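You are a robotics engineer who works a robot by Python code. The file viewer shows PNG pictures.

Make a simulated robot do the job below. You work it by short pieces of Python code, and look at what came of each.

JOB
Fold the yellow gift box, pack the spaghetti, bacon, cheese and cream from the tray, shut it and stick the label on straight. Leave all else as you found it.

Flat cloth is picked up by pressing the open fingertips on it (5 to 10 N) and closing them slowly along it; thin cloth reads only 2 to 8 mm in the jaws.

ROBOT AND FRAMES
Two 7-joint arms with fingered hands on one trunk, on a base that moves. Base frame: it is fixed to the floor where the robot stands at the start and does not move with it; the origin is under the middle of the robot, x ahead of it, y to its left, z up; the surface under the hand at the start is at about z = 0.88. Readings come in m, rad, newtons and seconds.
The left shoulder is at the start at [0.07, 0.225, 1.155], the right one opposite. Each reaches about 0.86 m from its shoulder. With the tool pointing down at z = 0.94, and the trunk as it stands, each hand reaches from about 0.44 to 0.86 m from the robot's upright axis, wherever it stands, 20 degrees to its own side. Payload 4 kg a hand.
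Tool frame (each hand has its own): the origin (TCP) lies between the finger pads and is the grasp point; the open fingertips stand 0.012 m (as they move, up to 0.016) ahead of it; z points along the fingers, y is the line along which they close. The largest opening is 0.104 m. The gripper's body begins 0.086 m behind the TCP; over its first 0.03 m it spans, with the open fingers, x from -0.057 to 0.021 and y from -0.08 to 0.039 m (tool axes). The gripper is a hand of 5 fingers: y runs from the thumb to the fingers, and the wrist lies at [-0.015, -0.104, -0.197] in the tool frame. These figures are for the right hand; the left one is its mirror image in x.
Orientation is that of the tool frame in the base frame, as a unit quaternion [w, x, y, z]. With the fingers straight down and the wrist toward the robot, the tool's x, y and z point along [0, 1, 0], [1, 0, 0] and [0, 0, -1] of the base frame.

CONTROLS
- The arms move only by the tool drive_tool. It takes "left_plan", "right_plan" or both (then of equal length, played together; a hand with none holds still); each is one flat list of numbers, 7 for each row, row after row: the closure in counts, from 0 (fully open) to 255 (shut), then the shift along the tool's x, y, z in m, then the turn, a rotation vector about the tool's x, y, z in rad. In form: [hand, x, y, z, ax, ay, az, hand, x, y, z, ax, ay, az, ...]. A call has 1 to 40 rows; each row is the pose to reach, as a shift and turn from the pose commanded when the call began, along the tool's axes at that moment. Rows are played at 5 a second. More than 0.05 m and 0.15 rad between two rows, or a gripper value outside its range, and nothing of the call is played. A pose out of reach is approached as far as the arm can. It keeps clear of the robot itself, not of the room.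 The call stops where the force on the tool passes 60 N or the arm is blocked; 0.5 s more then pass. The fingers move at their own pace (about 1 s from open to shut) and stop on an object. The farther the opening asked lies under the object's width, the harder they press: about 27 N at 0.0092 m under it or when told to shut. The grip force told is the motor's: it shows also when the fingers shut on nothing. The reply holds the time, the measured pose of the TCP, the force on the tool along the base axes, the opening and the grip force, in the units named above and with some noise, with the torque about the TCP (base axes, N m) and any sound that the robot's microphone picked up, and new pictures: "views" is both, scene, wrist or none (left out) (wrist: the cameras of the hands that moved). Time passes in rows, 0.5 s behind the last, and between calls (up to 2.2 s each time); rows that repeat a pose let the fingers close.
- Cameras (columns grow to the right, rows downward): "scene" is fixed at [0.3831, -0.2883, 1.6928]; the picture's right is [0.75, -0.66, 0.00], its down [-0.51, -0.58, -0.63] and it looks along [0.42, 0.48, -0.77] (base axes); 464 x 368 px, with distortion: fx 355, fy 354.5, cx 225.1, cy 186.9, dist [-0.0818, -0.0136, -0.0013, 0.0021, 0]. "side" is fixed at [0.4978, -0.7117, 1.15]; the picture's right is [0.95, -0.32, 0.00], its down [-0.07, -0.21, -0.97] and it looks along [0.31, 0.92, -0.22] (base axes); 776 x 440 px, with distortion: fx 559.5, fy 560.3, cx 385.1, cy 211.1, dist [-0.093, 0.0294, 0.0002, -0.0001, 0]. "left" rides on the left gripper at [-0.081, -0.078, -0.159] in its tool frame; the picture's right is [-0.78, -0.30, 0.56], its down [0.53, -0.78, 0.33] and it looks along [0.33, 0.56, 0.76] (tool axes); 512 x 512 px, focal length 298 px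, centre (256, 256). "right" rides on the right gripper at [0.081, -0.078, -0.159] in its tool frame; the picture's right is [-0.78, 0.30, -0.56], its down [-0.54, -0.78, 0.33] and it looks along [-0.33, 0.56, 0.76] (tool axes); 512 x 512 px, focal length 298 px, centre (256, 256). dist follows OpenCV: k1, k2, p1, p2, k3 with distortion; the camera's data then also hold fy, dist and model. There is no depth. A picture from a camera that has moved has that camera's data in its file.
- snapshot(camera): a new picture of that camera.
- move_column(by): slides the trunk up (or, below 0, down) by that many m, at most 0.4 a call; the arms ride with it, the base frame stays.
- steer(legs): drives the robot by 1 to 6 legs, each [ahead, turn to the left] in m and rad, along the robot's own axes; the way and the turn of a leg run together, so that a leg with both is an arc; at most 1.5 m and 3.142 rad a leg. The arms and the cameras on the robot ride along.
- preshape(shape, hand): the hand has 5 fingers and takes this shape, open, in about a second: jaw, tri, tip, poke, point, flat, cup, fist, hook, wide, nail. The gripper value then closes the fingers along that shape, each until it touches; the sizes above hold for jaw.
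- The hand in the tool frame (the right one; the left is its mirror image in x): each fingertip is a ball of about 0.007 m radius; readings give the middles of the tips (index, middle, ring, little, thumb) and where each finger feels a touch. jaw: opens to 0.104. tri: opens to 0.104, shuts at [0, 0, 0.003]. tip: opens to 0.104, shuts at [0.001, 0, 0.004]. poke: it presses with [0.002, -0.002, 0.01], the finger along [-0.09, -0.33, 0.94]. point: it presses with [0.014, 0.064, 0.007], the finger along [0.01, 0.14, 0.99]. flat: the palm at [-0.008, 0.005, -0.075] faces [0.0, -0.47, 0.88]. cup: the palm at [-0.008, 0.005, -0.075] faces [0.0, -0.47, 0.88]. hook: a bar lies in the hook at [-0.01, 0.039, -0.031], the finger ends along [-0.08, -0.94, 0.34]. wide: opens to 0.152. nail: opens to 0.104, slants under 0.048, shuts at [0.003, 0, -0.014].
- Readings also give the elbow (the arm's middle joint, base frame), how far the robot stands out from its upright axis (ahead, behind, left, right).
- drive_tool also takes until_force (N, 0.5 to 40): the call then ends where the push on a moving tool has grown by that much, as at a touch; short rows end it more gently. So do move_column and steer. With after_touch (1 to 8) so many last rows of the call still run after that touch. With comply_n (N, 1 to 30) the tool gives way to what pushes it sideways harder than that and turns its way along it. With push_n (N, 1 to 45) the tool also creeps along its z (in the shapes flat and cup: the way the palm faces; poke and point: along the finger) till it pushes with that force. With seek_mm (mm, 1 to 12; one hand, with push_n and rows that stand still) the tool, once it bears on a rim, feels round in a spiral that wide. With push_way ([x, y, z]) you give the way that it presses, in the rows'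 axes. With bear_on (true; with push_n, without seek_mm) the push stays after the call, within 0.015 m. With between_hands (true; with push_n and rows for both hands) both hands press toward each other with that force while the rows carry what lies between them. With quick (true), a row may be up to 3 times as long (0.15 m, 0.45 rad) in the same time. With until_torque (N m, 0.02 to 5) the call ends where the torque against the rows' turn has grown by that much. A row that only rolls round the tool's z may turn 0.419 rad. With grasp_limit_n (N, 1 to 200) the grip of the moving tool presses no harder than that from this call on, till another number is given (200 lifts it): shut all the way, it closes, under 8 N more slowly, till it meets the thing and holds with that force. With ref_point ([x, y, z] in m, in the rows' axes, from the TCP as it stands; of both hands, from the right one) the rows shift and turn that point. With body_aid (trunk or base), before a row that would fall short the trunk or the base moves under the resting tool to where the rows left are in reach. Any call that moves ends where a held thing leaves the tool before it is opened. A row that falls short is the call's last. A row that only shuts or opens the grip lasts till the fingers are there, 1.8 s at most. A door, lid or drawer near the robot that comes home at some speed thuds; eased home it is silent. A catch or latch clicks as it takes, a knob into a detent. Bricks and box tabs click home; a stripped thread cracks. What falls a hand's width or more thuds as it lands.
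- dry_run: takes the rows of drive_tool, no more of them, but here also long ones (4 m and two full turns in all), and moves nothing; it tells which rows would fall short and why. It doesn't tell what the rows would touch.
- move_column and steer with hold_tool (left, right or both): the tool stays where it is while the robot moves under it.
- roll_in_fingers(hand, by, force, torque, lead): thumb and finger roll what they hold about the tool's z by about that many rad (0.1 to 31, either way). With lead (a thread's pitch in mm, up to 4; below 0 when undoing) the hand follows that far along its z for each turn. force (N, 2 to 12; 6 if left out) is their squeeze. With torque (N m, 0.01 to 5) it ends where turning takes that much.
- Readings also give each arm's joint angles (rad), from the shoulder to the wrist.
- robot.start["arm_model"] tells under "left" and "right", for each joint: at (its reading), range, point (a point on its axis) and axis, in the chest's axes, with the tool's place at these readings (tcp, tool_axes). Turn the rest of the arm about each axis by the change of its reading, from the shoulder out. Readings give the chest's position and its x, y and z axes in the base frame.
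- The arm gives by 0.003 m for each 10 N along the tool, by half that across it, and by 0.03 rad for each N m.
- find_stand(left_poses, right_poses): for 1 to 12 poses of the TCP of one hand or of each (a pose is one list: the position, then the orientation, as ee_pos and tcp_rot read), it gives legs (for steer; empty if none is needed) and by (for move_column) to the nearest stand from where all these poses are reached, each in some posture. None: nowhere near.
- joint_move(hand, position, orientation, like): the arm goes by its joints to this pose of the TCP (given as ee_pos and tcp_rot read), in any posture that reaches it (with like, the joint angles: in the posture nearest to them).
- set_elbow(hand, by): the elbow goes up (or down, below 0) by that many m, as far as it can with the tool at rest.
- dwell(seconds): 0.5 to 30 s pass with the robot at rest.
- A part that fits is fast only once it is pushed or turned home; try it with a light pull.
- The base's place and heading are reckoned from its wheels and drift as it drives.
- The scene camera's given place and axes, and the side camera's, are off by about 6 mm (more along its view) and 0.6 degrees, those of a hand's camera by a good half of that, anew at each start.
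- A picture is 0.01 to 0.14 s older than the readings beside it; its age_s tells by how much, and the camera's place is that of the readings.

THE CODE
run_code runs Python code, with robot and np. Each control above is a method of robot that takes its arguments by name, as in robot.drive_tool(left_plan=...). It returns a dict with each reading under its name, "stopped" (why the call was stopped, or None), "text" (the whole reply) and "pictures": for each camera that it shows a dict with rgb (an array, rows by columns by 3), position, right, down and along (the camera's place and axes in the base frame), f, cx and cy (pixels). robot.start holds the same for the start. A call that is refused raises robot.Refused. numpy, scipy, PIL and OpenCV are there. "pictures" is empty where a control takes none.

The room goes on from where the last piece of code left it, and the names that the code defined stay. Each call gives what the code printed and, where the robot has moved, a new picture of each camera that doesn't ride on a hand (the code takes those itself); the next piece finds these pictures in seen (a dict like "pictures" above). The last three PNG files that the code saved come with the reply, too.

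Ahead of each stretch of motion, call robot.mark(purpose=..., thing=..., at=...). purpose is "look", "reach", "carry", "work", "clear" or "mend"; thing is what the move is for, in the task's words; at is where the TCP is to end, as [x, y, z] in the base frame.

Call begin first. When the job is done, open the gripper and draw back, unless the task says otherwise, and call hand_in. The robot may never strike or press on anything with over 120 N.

Request:
begin()

```text
The code runs in /workdir/runs/start0.
time: 0.0
left_ee_pos: [0.4827, 0.1625, 1.0617]
left_tcp_rot: [0.0, 0.707, 0.707, 0.0]
left_ft_force: [-0.5, -0.6, 0.7]
left_torque: [0.04, 0.02, -0.01]
left_finger_gap: 0.1037
left_grasp_force: 0.0
left_shape: jaw
left_fingertips: [[-0.006, 0.0581, 0.0037], [0.0113, 0.0592, 0.0044], [0.0277, 0.0606, 0.0], [0.0435, 0.0564, -0.0188], [0.0004, -0.0586, 0.0021]]
left_joint angles: [1.244, 0.705, -0.798, 2.192, 0.995, -1.955, 1.086]
left_elbow: [0.3204, 0.4283, 1.087]
right_ee_pos: [0.5009, -0.1776, 1.0471]
right_tcp_rot: [0.0, 0.708, 0.706, -0.001]
right_ft_force: [0.0, 0.2, -0.1]
right_torque: [0.0, 0.0, 0.03]
right_finger_gap: 0.1038
right_grasp_force: 0.1
right_shape: jaw
right_fingertips: [[0.0063, 0.0582, 0.0028], [-0.011, 0.0597, 0.0034], [-0.0275, 0.0588, -0.0002], [-0.0432, 0.0566, -0.0191], [-0.0002, -0.0588, 0.0024]]
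right_joint angles: [1.691, 0.92, -1.398, 2.147, 1.171, -1.532, 1.21]
right_elbow: [0.2844, -0.4765, 1.1847]
trunk travel left (down, up): [-0.65, 0.29]
robot x, y, heading: [0.0014, -0.0022, 0.0]
stands out: [0.578, 0.27, 0.506, 0.543]
chest position: [0.0009, -0.0002, 1.1554]
chest axes: [[1.0, 0.0, -0.0002], [0.0, 1.0, 0.0], [0.0002, 0.0, 1.0]]
at 0 s; pictures: scene, side
```

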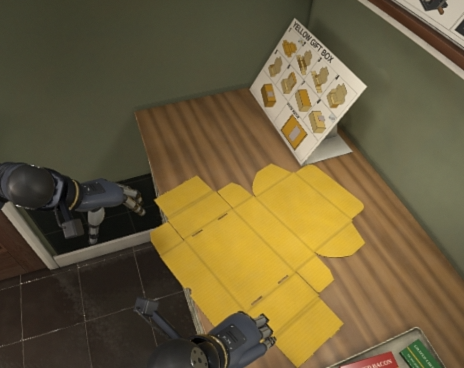

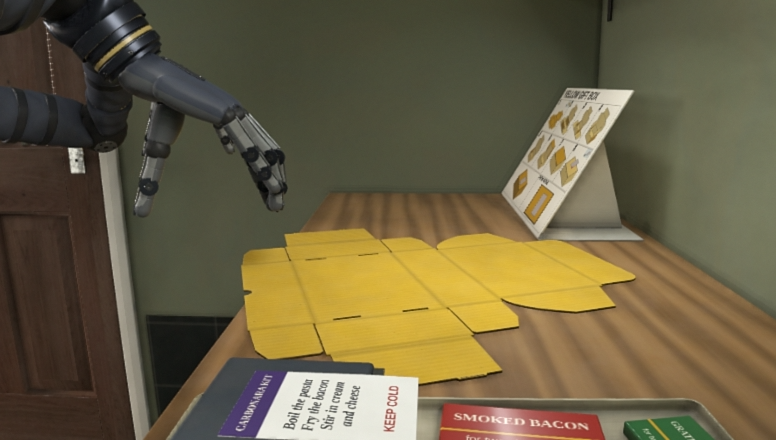

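```python
from PIL import Image
import cv2, os, json
print(robot.start.keys())
print(robot.start['text'] if 'text' in robot.start else '')
print(robot.start['arm_model'])
P={}
for c in ['scene','side','left','right']:
    r=robot.snapshot(camera=c)
    for k,p in r['pictures'].items():
        P[k]=p
        print(k,{kk:vv for kk,vv in p.items() if kk!='rgb'})
def save(a,name,s=1,crop=None):
    im=Image.fromarray(a)
    if crop: im=im.crop(crop)
    if s!=1: im=im.resize((int(im.width*s),int(im.height*s)),Image.BICUBIC)
    im.save(name)
save(P['left']['rgb'],'left0.png',2)
save(P['right']['rgb'],'right0.png',2)
save(P['scene']['rgb'],'scene0.png',3)
```

```text
dict_keys(['stopped', 'text', 'time', 'left_ee_pos', 'left_tcp_rot', 'left_ft_force', 'left_torque', 'left_finger_gap', 'left_grasp_force', 'left_shape', 'left_fingertips', 'left_joint angles', 'left_elbow', 'right_ee_pos', 'right_tcp_rot', 'right_ft_force', 'right_torque', 'right_finger_gap', 'right_grasp_force', 'right_shape', 'right_fingertips', 'right_joint angles', 'right_elbow', 'trunk travel left (down, up)', 'robot x, y, heading', 'stands out', 'chest position', 'chest axes', 'pictures', 'arm_model'])
time: 0.0
left_ee_pos: [0.4827, 0.1625, 1.0617]
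left_tcp_rot: [0.0, 0.707, 0.707, 0.0]
left_ft_force: [-0.5, -0.6, 0.7]
left_torque: [0.04, 0.02, -0.01]
left_finger_gap: 0.1037
left_grasp_force: 0.0
left_shape: jaw
left_fingertips: [[-0.006, 0.0581, 0.0037], [0.0113, 0.0592, 0.0044], [0.0277, 0.0606, 0.0], [0.0435, 0.0564, -0.0188], [0.0004, -0.0586, 0.0021]]
left_joint angles: [1.244, 0.705, -0.798, 2.192, 0.995, -1.955, 1.086]
left_elbow: [0.3204, 0.4283, 1.087]
right_ee_pos: [0.5009, -0.1776, 1.0471]
right_tcp_rot: [0.0, 0.708, 0.706, -0.001]
right_ft_force: [0.0, 0.2, -0.1]
right_torque: [0.0, 0.0, 0.03]
right_finger_gap: 0.1038
right_grasp_force: 0.1
right_shape: jaw
right_fingertips: [[0.0063, 0.0582, 0.0028], [-0.011, 0.0597, 0.0034], [-0.0275, 0.0588, -0.0002], [-0.0432, 0.0566, -0.0191], [-0.0002, -0.0588, 0.0024]]
right_joint angles: [1.691, 0.92, -1.398, 2.147, 1.171, -1.532, 1.21]
right_elbow: [0.2844, -0.4765, 1.1847]
trunk travel left (down, up): [-0.65, 0.29]
robot x, y, heading: [0.0014, -0.0022, 0.0]
stands out: [0.578, 0.27, 0.506, 0.543]
chest position: [0.0009, -0.0002, 1.1554]
chest axes: [[1.0, 0.0, -0.0002], [0.0, 1.0, 0.0], [0.0002, 0.0, 1.0]]
{'left': {'at': [1.24425, 0.70511, -0.79709, 2.19161, 0.99414, -1.95494, 1.08542], 'range': [[-1.15192, 2.96706], [-0.40143, 2.56563], [-2.56563, 2.56563], [0.03491, 2.51327], [-2.86234, 2.86234], [-2.00713, 2.00713], [-3.00197, 3.00197]], 'point': [[0.0698, 0.155, 0.0001], [0.0698, 0.225, 0.0001], [0.1412, 0.2892, -0.0241], [0.3211, 0.428, -0.0702], [0.3524, 0.3508, -0.0127], [0.3777, 0.178, 0.1053], [0.4108, 0.178, 0.0613]], 'axis': [[0.0, -1.0, 0.0], [0.3205, 0.0, 0.9472], [-0.7214, -0.6481, 0.2441], [0.1997, -0.5322, -0.8227], [-0.1198, 0.8201, -0.5596], [-0.7064, -0.4665, -0.5324], [-0.6019, 0.0001, 0.7986]], 'slides': [False, False, False, False, False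, False, False], 'tcp': [0.4822, 0.1629, -0.092], 'tool_axes': [[0.0001, 1.0, 0.0], [1.0, -0.0001, 0.0001], [0.0001, 0.0, -1.0]]}, 'right': {'at': [1.69157, 0.91926, -1.39853, 2.14641, 1.17199, -1.53205, 1.20864], 'range': [[-1.15192, 2.96706], [-0.40143, 2.56563], [-2.56563, 2.56563], [0.03491, 2.51327], [-2.86234, 2.86234], [-2.00713, 2.00713], [-3.00197, 3.00197]], 'point': [[0.0698, -0.155, 0.0001], [0.0698, -0.225, 0.0001], [0.1294, -0.3037, 0.0073], [0.2836, -0.4754, 0.0295], [0.3324, -0.3896, 0.0517], [0.3972, -0.1927, 0.0901], [0.4303, -0.1928, 0.0462]], 'axis': [[0.0, -1.0, 0.0], [0.1207, 0.0, -0.9927], [0.6019, -0.7952, 0.0732], [-0.2543, -0.1039, 0.9615], [0.3073, 0.934, 0.1822], [0.7463, -0.3553, 0.5628], [0.6019, -0.0008, -0.7986]], 'slides': [False, False, False, False, False, False, False], 'tcp': [0.5017, -0.1779, -0.1071], 'tool_axes': [[0.0014, 1.0, 0.0001], [1.0, -0.0014, 0.0001], [0.0001, 0.0001, -1.0]]}}
scene {'position': array([ 0.3831, -0.2883,  1.6928]), 'right': array([ 0.7487, -0.6629,  0.    ]), 'down': array([-0.5122, -0.5785, -0.6348]), 'along': array([ 0.4208,  0.4753, -0.7727]), 'f': 355.0, 'cx': 225.1, 'cy': 186.9, 'fy': 354.5, 'dist': array([-0.0818, -0.0136, -0.0013,  0.0021,  0.    ]), 'model': 'radial', 'age_s': 0.084}
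side {'position': array([ 0.4978, -0.7117,  1.15  ]), 'right': array([ 0.9476, -0.3194,  0.    ]), 'down': array([-0.0715, -0.2122, -0.9746]), 'along': array([ 0.3113,  0.9236, -0.2239]), 'f': 559.5, 'cx': 385.1, 'cy': 211.1, 'fy': 560.3, 'dist': array([-0.093 ,  0.0294,  0.0002, -0.0001,  0.    ]), 'model': 'radial', 'age_s': 0.108}
left {'position': array([0.4021, 0.0815, 1.2213]), 'right': array([-0.2968, -0.776 , -0.5565]), 'down': array([-0.7767,  0.5353, -0.3322]), 'along': array([ 0.5556,  0.3336, -0.7616]), 'f': 298.4, 'cx': 256.0, 'cy': 256.0, 'age_s': 0.089}
right {'position': array([ 0.4229, -0.0954,  1.2072]), 'right': array([ 0.295 , -0.7765,  0.5569]), 'down': array([-0.7779, -0.5336, -0.332 ]), 'along': array([ 0.555 , -0.3352, -0.7613]), 'f': 298.4, 'cx': 256.0, 'cy': 256.0, 'age_s': 0.082}
at 0 s; pictures: left0.png, right0.png, scene0.png
```

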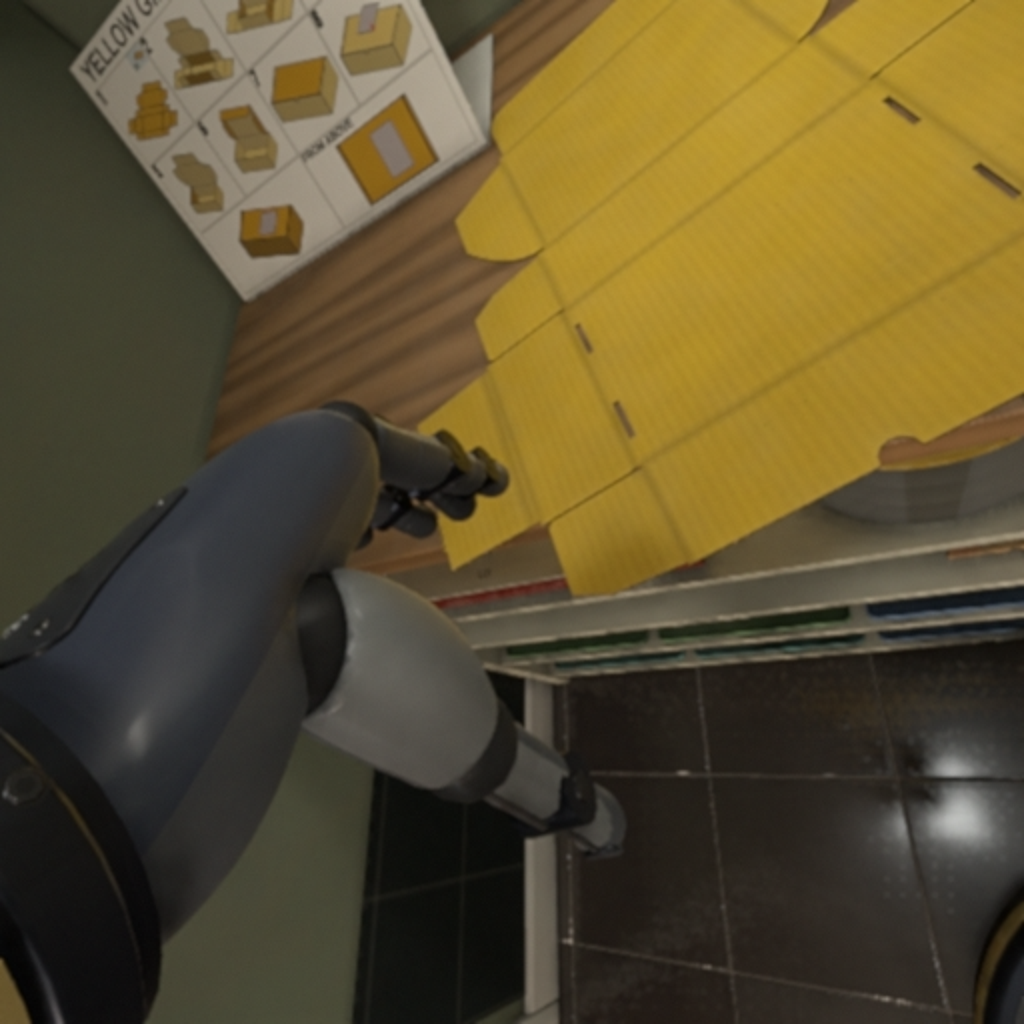

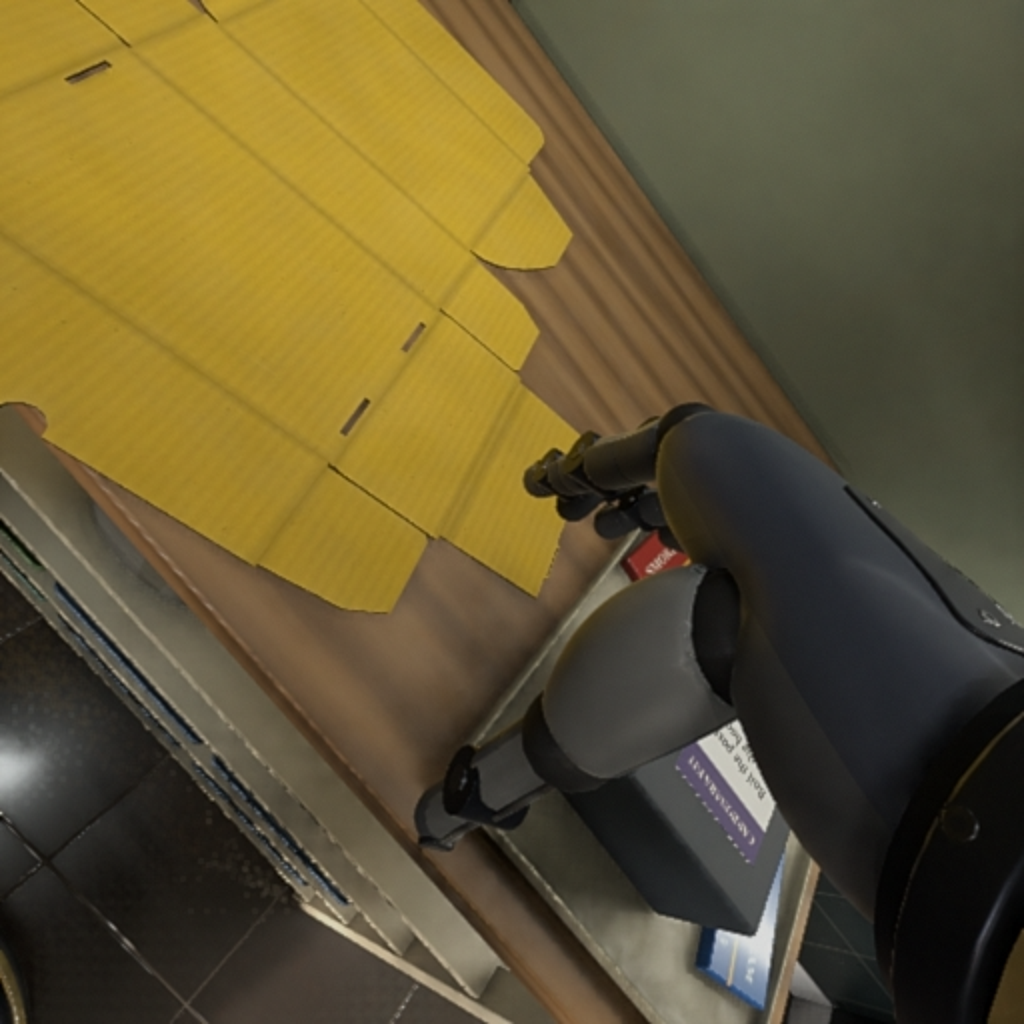

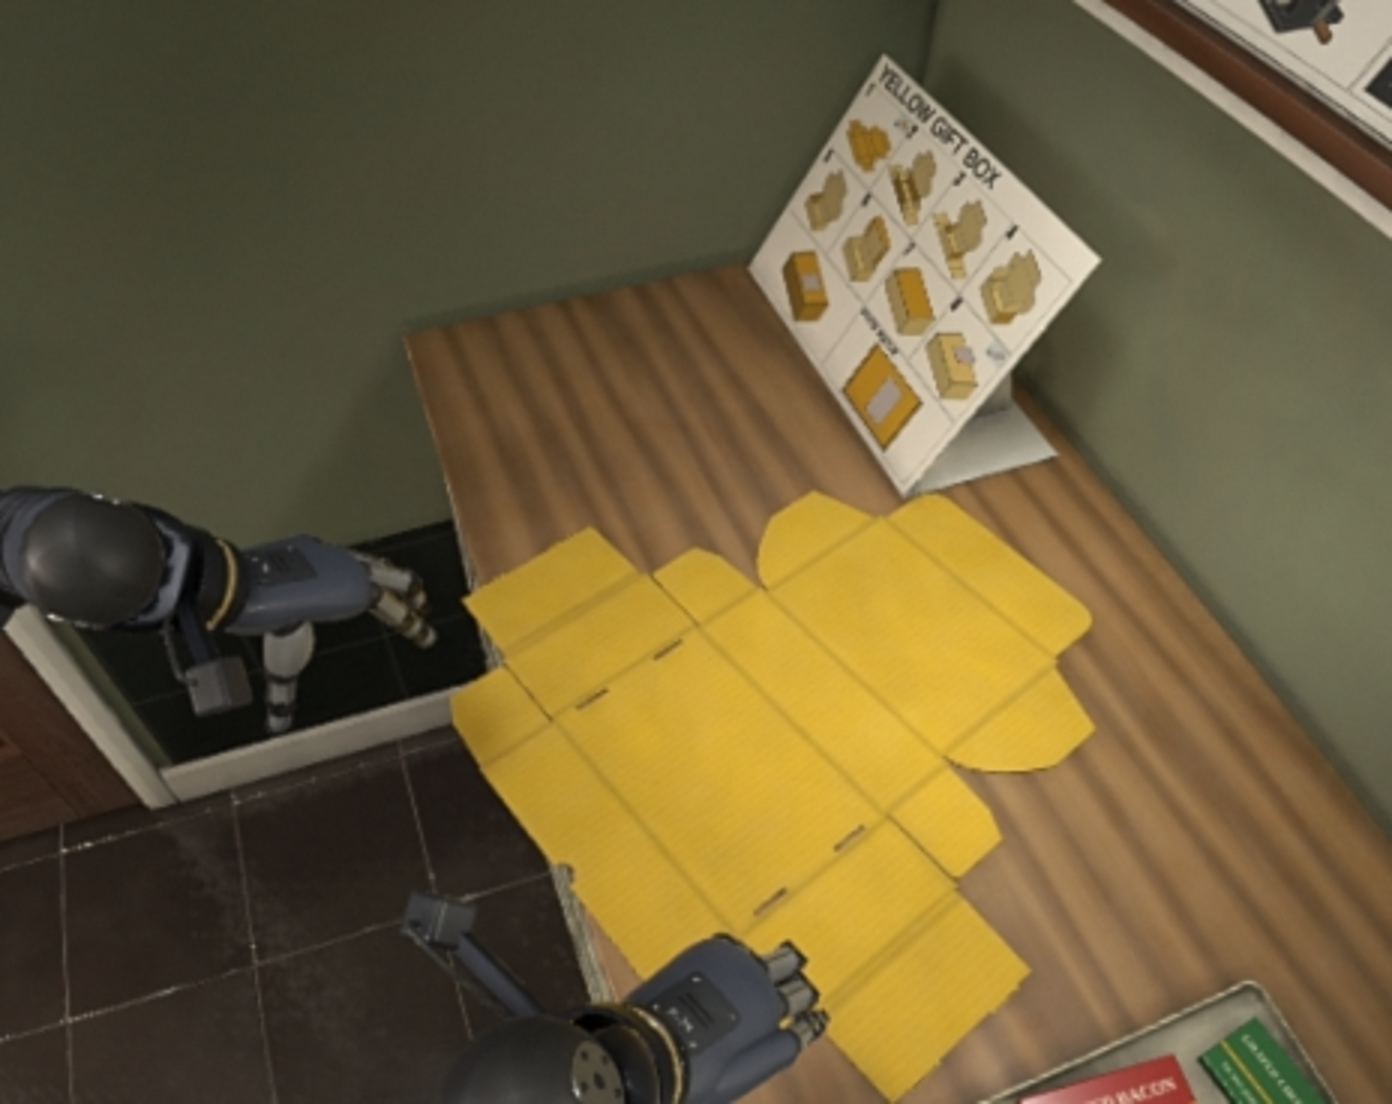

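```python
from scipy.spatial.transform import Rotation as Rot
from PIL import ImageDraw
def camR(p):
    R=np.array([p['right'],p['down'],p['along']],float)
    u,s,vt=np.linalg.svd(R); return u@vt
def Kd(p):
    K=np.array([[p['f'],0,p['cx']],[0,p.get('fy',p['f']),p['cy']],[0,0,1.]])
    d=np.array(p.get('dist',np.zeros(5)),float)
    return K,d
def proj(p,X):
    X=np.asarray(X,float); sh=X.shape
    Xc=(X.reshape(-1,3)-p['position'])@camR(p).T
    K,d=Kd(p)
    z=np.where(Xc[:,2]>1e-3,Xc[:,2],np.nan)
    x=Xc[:,0]/z;y=Xc[:,1]/z;r2=x*x+y*y
    r2=np.where(r2<2.0,r2,np.nan) if d.any() else r2
    k=1+d[0]*r2+d[1]*r2*r2+d[4]*r2**3
    xd=x*k+2*d[2]*x*y+d[3]*(r2+2*x*x); yd=y*k+d[2]*(r2+2*y*y)+2*d[3]*x*y
    return np.stack([K[0,0]*xd+K[0,2],K[1,1]*yd+K[1,2]],-1).reshape(sh[:-1]+(2,))
def ray(p,uv):
    K,d=Kd(p)
    n=cv2.undistortPointsIter(np.array(uv,float).reshape(-1,1,2),K,d,None,None,(cv2.TERM_CRITERIA_COUNT,50,0)).reshape(-1,2)
    r=np.c_[n,np.ones(len(n))]@camR(p)
    r/=np.linalg.norm(r,axis=1)[:,None]
    return r if np.ndim(uv)>1 else r[0]
def onz(p,uv,z):
    r=ray(p,uv); t=(z-p['position'][2])/r[...,2]
    return p['position']+r*np.asarray(t)[...,None]
def tri(obs):
    A=np.zeros((3,3));b=np.zeros(3)
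    for p,uv in obs:
        r=ray(p,uv);M=np.eye(3)-np.outer(r,r);A+=M;b+=M@p['position']
    X=np.linalg.solve(A,b)
    return X,[np.round(proj(p,X)-np.array(uv),1) for p,uv in obs]
def avg(c,n=6):
    ps=[robot.snapshot(camera=c)['pictures'][c] for i in range(n)]
    p=dict(ps[-1]); p['rgb']=np.mean([q['rgb'].astype(float) for q in ps],0).round().astype(np.uint8)
    for k in ['position','right','down','along']: p[k]=np.mean([q[k] for q in ps],0)
    return p
def ortho(p,z,xr,yr,res=0.0007,grid=0.05):
    xs=np.arange(xr[1],xr[0],-res); ys=np.arange(yr[1],yr[0],-res)
    Y,X=np.meshgrid(ys,xs)
    uv=np.nan_to_num(proj(p,np.stack([X,Y,np.full_like(X,z)],-1)),nan=-10).astype(np.float32)
    im=Image.fromarray(cv2.remap(p['rgb'],uv[...,0],uv[...,1],cv2.INTER_CUBIC))
    d=ImageDraw.Draw(im)
    if grid:
        for x in np.arange(np.ceil(xr[0]/grid)*grid,xr[1],grid):
            for y in np.arange(np.ceil(yr[0]/grid)*grid,yr[1],grid):
                u=(yr[1]-y)/res;v=(xr[1]-x)/res
                d.line([u-3,v,u+3,v],fill=(0,255,255));d.line([u,v-3,u,v+3],fill=(0,255,255))
            d.text((2,(xr[1]-x)/res),'%.2f'%x,fill=(255,255,255))
        for y in np.arange(np.ceil(yr[0]/grid)*grid,yr[1],grid): d.text(((yr[1]-y)/res,2),'%.2f'%y,fill=(255,255,255))
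    return np.array(im)
P0={c:avg(c,8) for c in ['scene','side','left','right']}
save(ortho(P0['scene'],0.882,(0.45,1.15),(-0.45,0.45)),'o_scene.png')
def rect(p,quad,W,H):
    M=cv2.getPerspectiveTransform(np.float32(quad),np.float32([[0,0],[W,0],[W,H],[0,H]]))
    return cv2.warpPerspective(p['rgb'],M,(W,H),flags=cv2.INTER_CUBIC)
a=rect(P0['scene'],[[294.3,18],[367,86.5],[301,165],[249.5,89]],700,560)
b=rect(P0['side'],[[565,88],[634,90],[537,238],[501,193]],700,560)
Hh=cv2.getPerspectiveTransform(np.float32([[0,0],[1,0],[1,1],[0,1]]),np.float32([[35,34],[176,-62],[246,72],[123,151]]))
c=rect(P0['left'],[[35,34],[176,-62],[246,72],[123,151]],1400,1100)
save(np.hstack([a,b]),'card.png'); save(c,'card2.png')
```

```text
at 0 s; pictures: o_scene.png, card.png, card2.png
```

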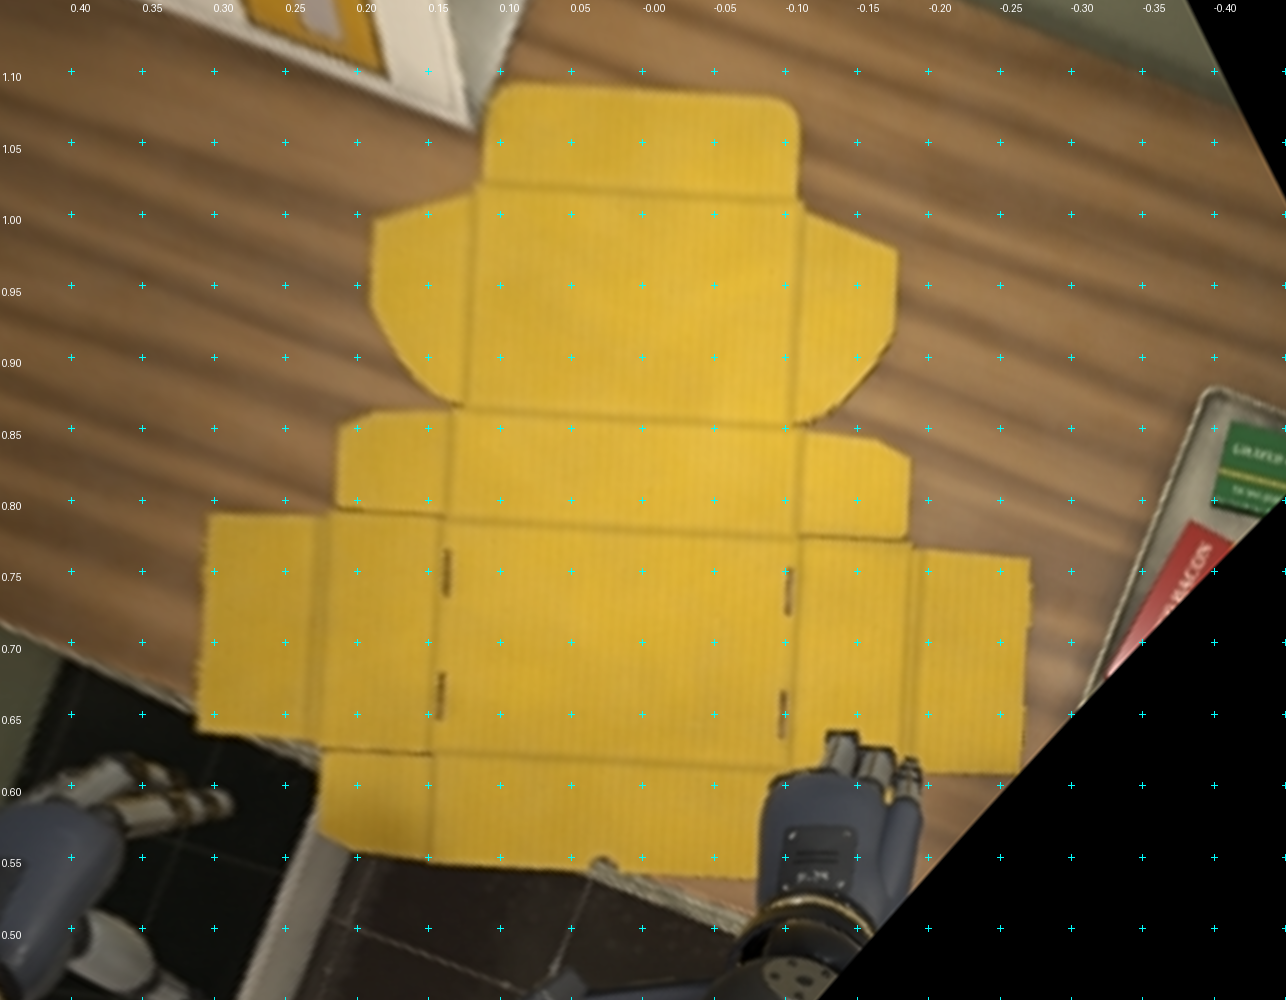

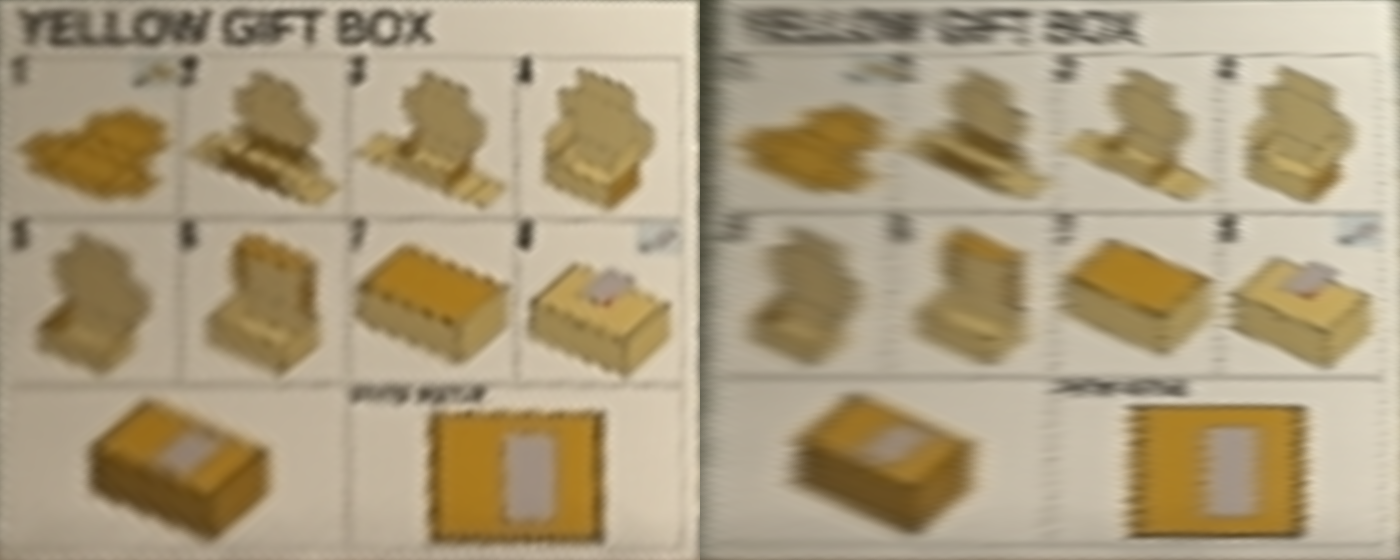

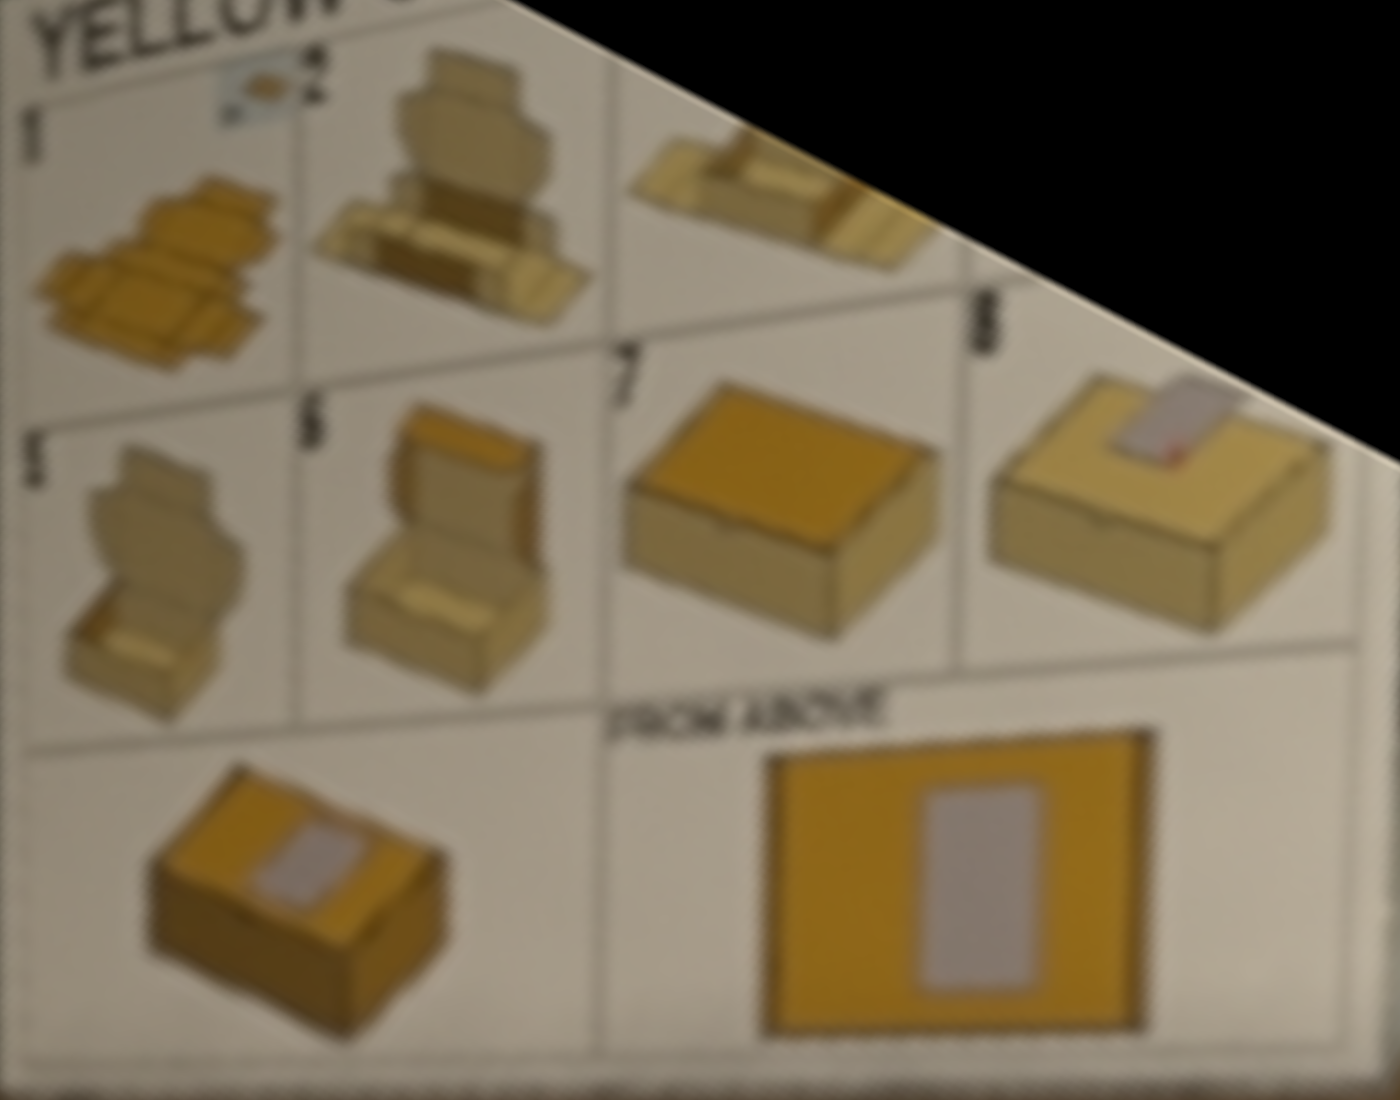

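```python
save(P0['side']['rgb'],'side_z.png',3.5,(225,215,650,440))
save(ortho(P0['left'],0.882,(0.45,1.15),(-0.45,0.45)),'o_left.png')
save(ortho(P0['right'],0.882,(0.3,1.15),(-0.75,0.25),res=0.0008),'o_right.png')
```

```text
at 0 s; pictures: side_z.png, o_left.png, o_right.png
```

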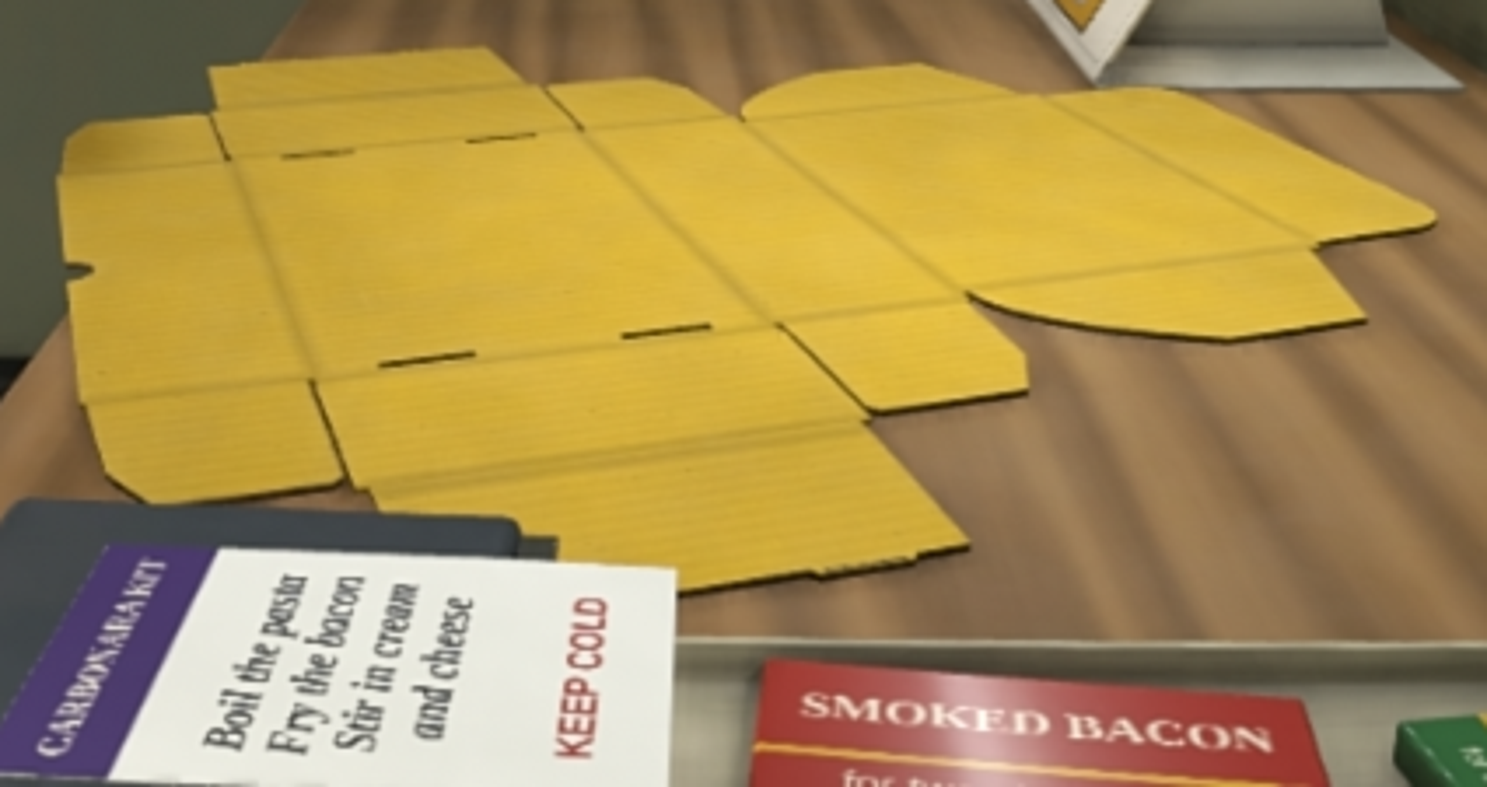

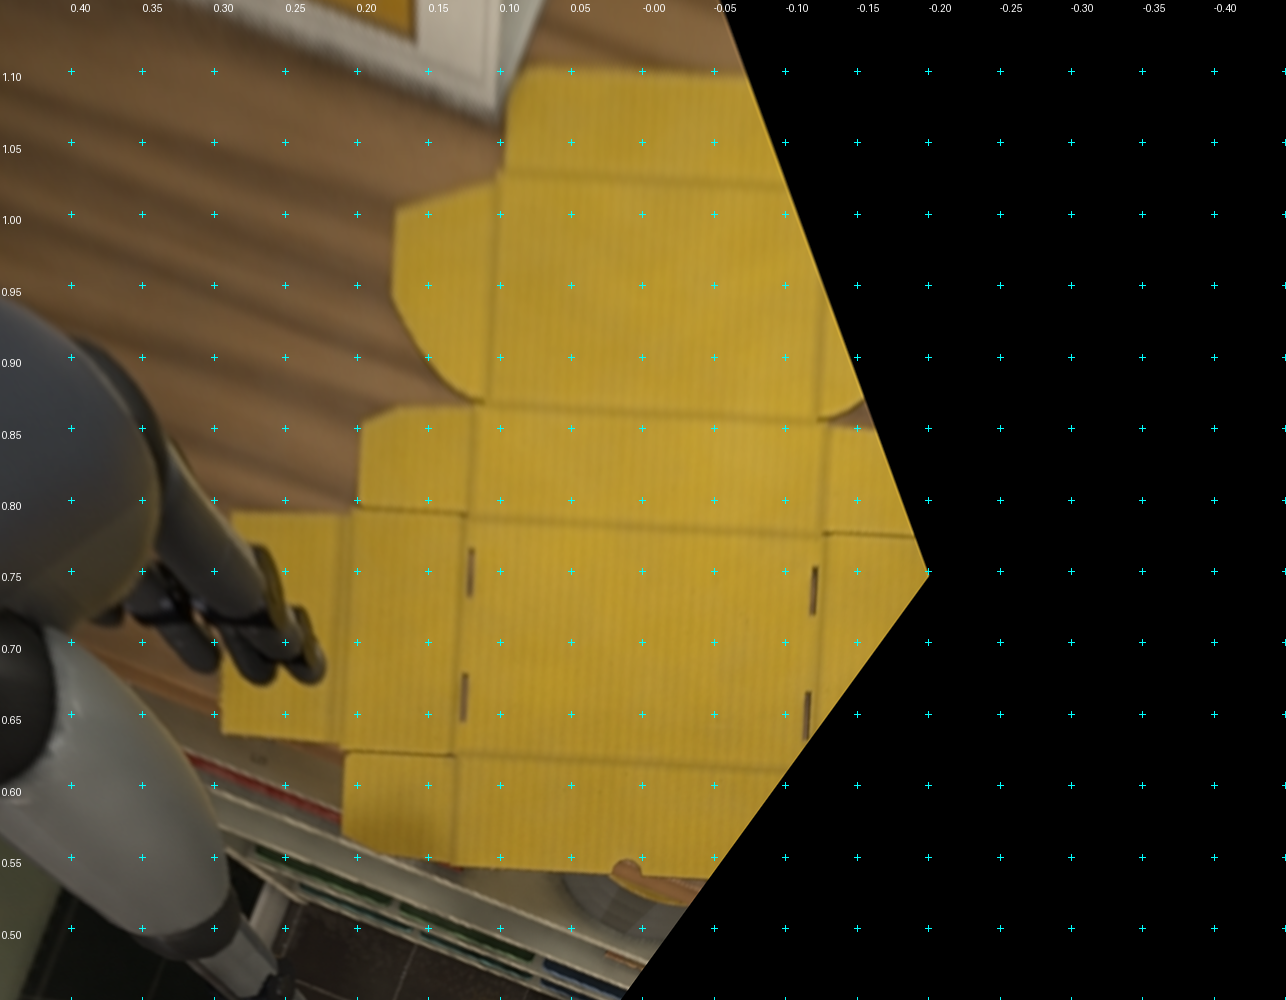

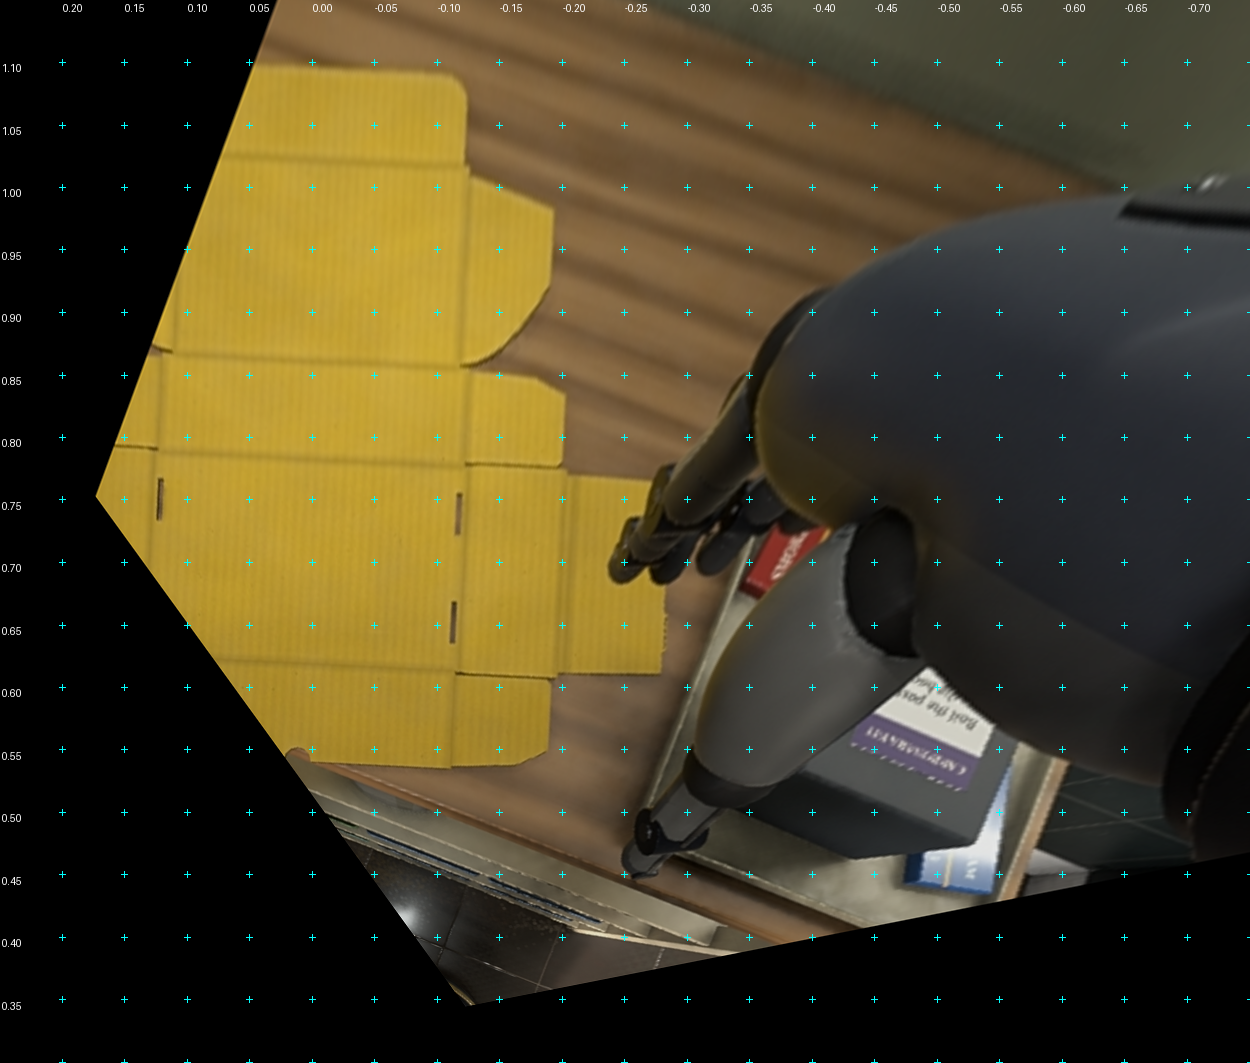

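```python
def q2R(q): return Rot.from_quat([q[1],q[2],q[3],q[0]]).as_matrix()
def R2q(R):
    x,y,z,w=Rot.from_matrix(R).as_quat(); return [float(w),float(x),float(y),float(z)]
S=robot.start
def pose(h,s=None):
    s=s or S
    return np.array(s[h+'_ee_pos'],float),q2R(s[h+'_tcp_rot'])
def planeview(p,o,ex,ey,ur,vr,res=0.0003,grid=0.02):
    us=np.arange(ur[0],ur[1],res);vs=np.arange(vr[0],vr[1],res)
    U,V=np.meshgrid(us,vs)
    X=np.array(o)+U[...,None]*np.array(ex)+V[...,None]*np.array(ey)
    uv=np.nan_to_num(proj(p,X),nan=-10).astype(np.float32)
    im=Image.fromarray(cv2.remap(p['rgb'],uv[...,0],uv[...,1],cv2.INTER_CUBIC));d=ImageDraw.Draw(im)
    if grid:
      for a in np.arange(np.ceil(ur[0]/grid)*grid,ur[1],grid):
        d.text(((a-ur[0])/res,2),'%.2f'%a,fill=(255,255,255))
        for b in np.arange(np.ceil(vr[0]/grid)*grid,vr[1],grid):
            u=(a-ur[0])/res;v=(b-vr[0])/res
            d.line([u-3,v,u+3,v],fill=(0,255,255));d.line([u,v-3,u,v+3],fill=(0,255,255))
      for b in np.arange(np.ceil(vr[0]/grid)*grid,vr[1],grid): d.text((2,(b-vr[0])/res),'%.2f'%b,fill=(255,255,255))
    return np.array(im)
p,R=pose('right')
g=lambda a,gam=0.6:(255*(a/255.)**gam).astype(np.uint8)
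save(g(planeview(P0['side'],p-0.01*R[:,0],R[:,1],R[:,2],(-0.2,0.1),(-0.22,0.04),res=0.00025)),'hand_prof.png')
save(g(P0['right']['rgb']),'rz.png',3,(190,180,512,440))
save(g(P0['scene']['rgb']),'sz.png',6,(0,140,170,260))
```

```text
at 0 s; pictures: hand_prof.png, rz.png, sz.png
```

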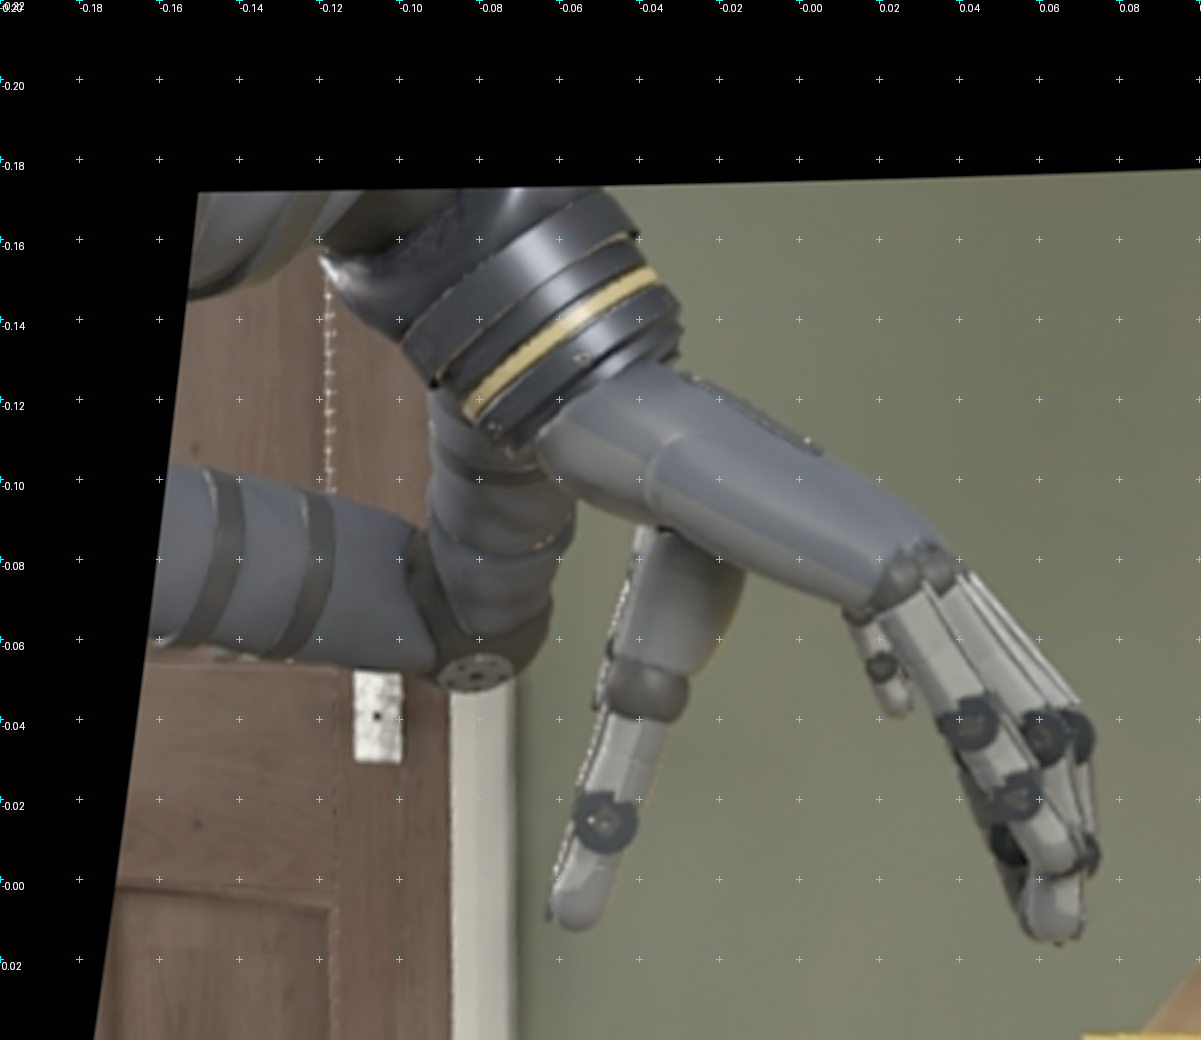

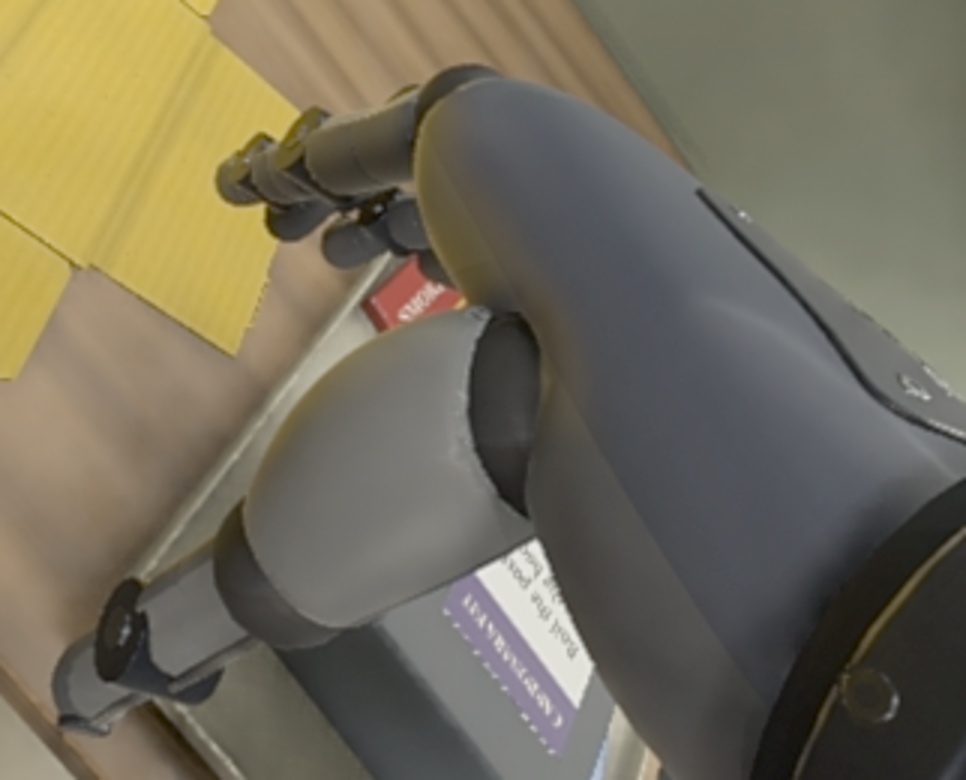

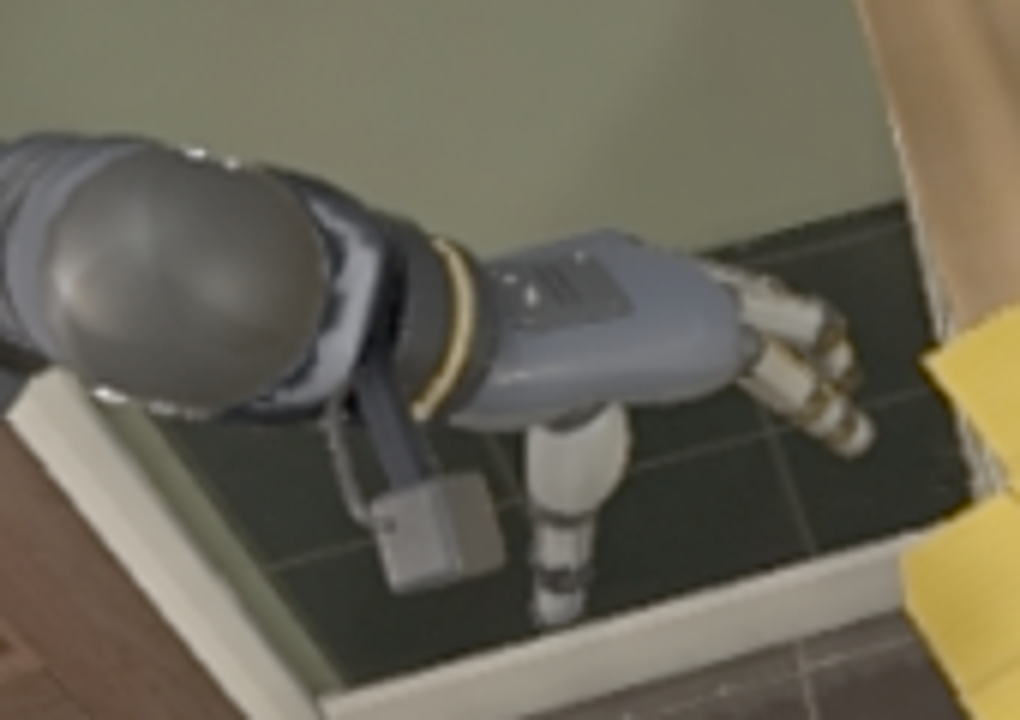

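```python
save(np.hstack([g(P0['left']['rgb'],0.5),g(P0['right']['rgb'],0.5)])[256:],'low.png',1.5)
for z in [0.1,0.2,0.3,0.4]:
    a=onz(P0['left'],[[511,451],[496,475],[487,510]],z); b=onz(P0['right'],[[0,468],[9,490],[13,510]],z)
    print(z,np.round(a[:,:2],3).tolist(),np.round(np.hypot(a[:,0],a[:,1]),3),np.round(b[:,:2],3).tolist(),np.round(np.hypot(b[:,0],b[:,1]),3))
# common points left/right
pts={'slotRb':((901/2,110/2),(413/2,337/2)),'slotRf':((997/2,181/2),(355/2,417/2)),'slotLb':((584/2,338/2),(88/2,72/2)),'cornerRb':((874/2,76/2),(441/2,310/2)),'cornerLb':((563/2,311/2),(130/2,44/2)),'lidR':((799/2,41/2),(472/2,251/2))}
for k,(a,b) in pts.items():
    print(k,tri([(P0['left'],np.array(a)-0.25),(P0['right'],np.array(b)-0.25)]))
```

```text
0.1 [[0.244, 0.097], [0.207, 0.16], [0.147, 0.225]] [0.262 0.262 0.269] [[0.235, -0.132], [0.2, -0.178], [0.166, -0.212]] [0.269 0.268 0.269]
0.2 [[0.258, 0.096], [0.224, 0.153], [0.17, 0.212]] [0.275 0.272 0.272] [[0.252, -0.128], [0.22, -0.171], [0.189, -0.201]] [0.283 0.278 0.276]
0.3 [[0.272, 0.094], [0.242, 0.146], [0.193, 0.199]] [0.288 0.282 0.277] [[0.269, -0.125], [0.24, -0.163], [0.212, -0.191]] [0.296 0.29  0.285]
0.4 [[0.286, 0.093], [0.259, 0.139], [0.215, 0.186]] [0.301 0.294 0.285] [[0.286, -0.122], [0.26, -0.156], [0.236, -0.18]] [0.311 0.303 0.297]
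slotRb (array([ 0.73136484, -0.11597434,  0.88822311]), [array([-0.4, -0.6]), array([-0.3,  0.5])])
slotRf (array([ 0.64685212, -0.11226294,  0.88628193]), [array([-0.8, -1.1]), array([-0.6,  1. ])])
slotLb (array([0.74706575, 0.12030715, 0.88459577]), [array([-0.2, -0.3]), array([-0.2,  0.5])])
cornerRb (array([ 0.76715103, -0.12232067,  0.89161288]), [array([-0.4, -0.7]), array([-0.4,  0.5])])
cornerLb (array([0.79059897, 0.12412713, 0.88211485]), [array([-0.6, -0.8]), array([-0.6,  1.2])])
lidR (array([ 0.84840639, -0.11908992,  0.88890206]), [array([-0.2, -0.4]), array([-0.2,  0.3])])
at 0 s; pictures: low.png
```

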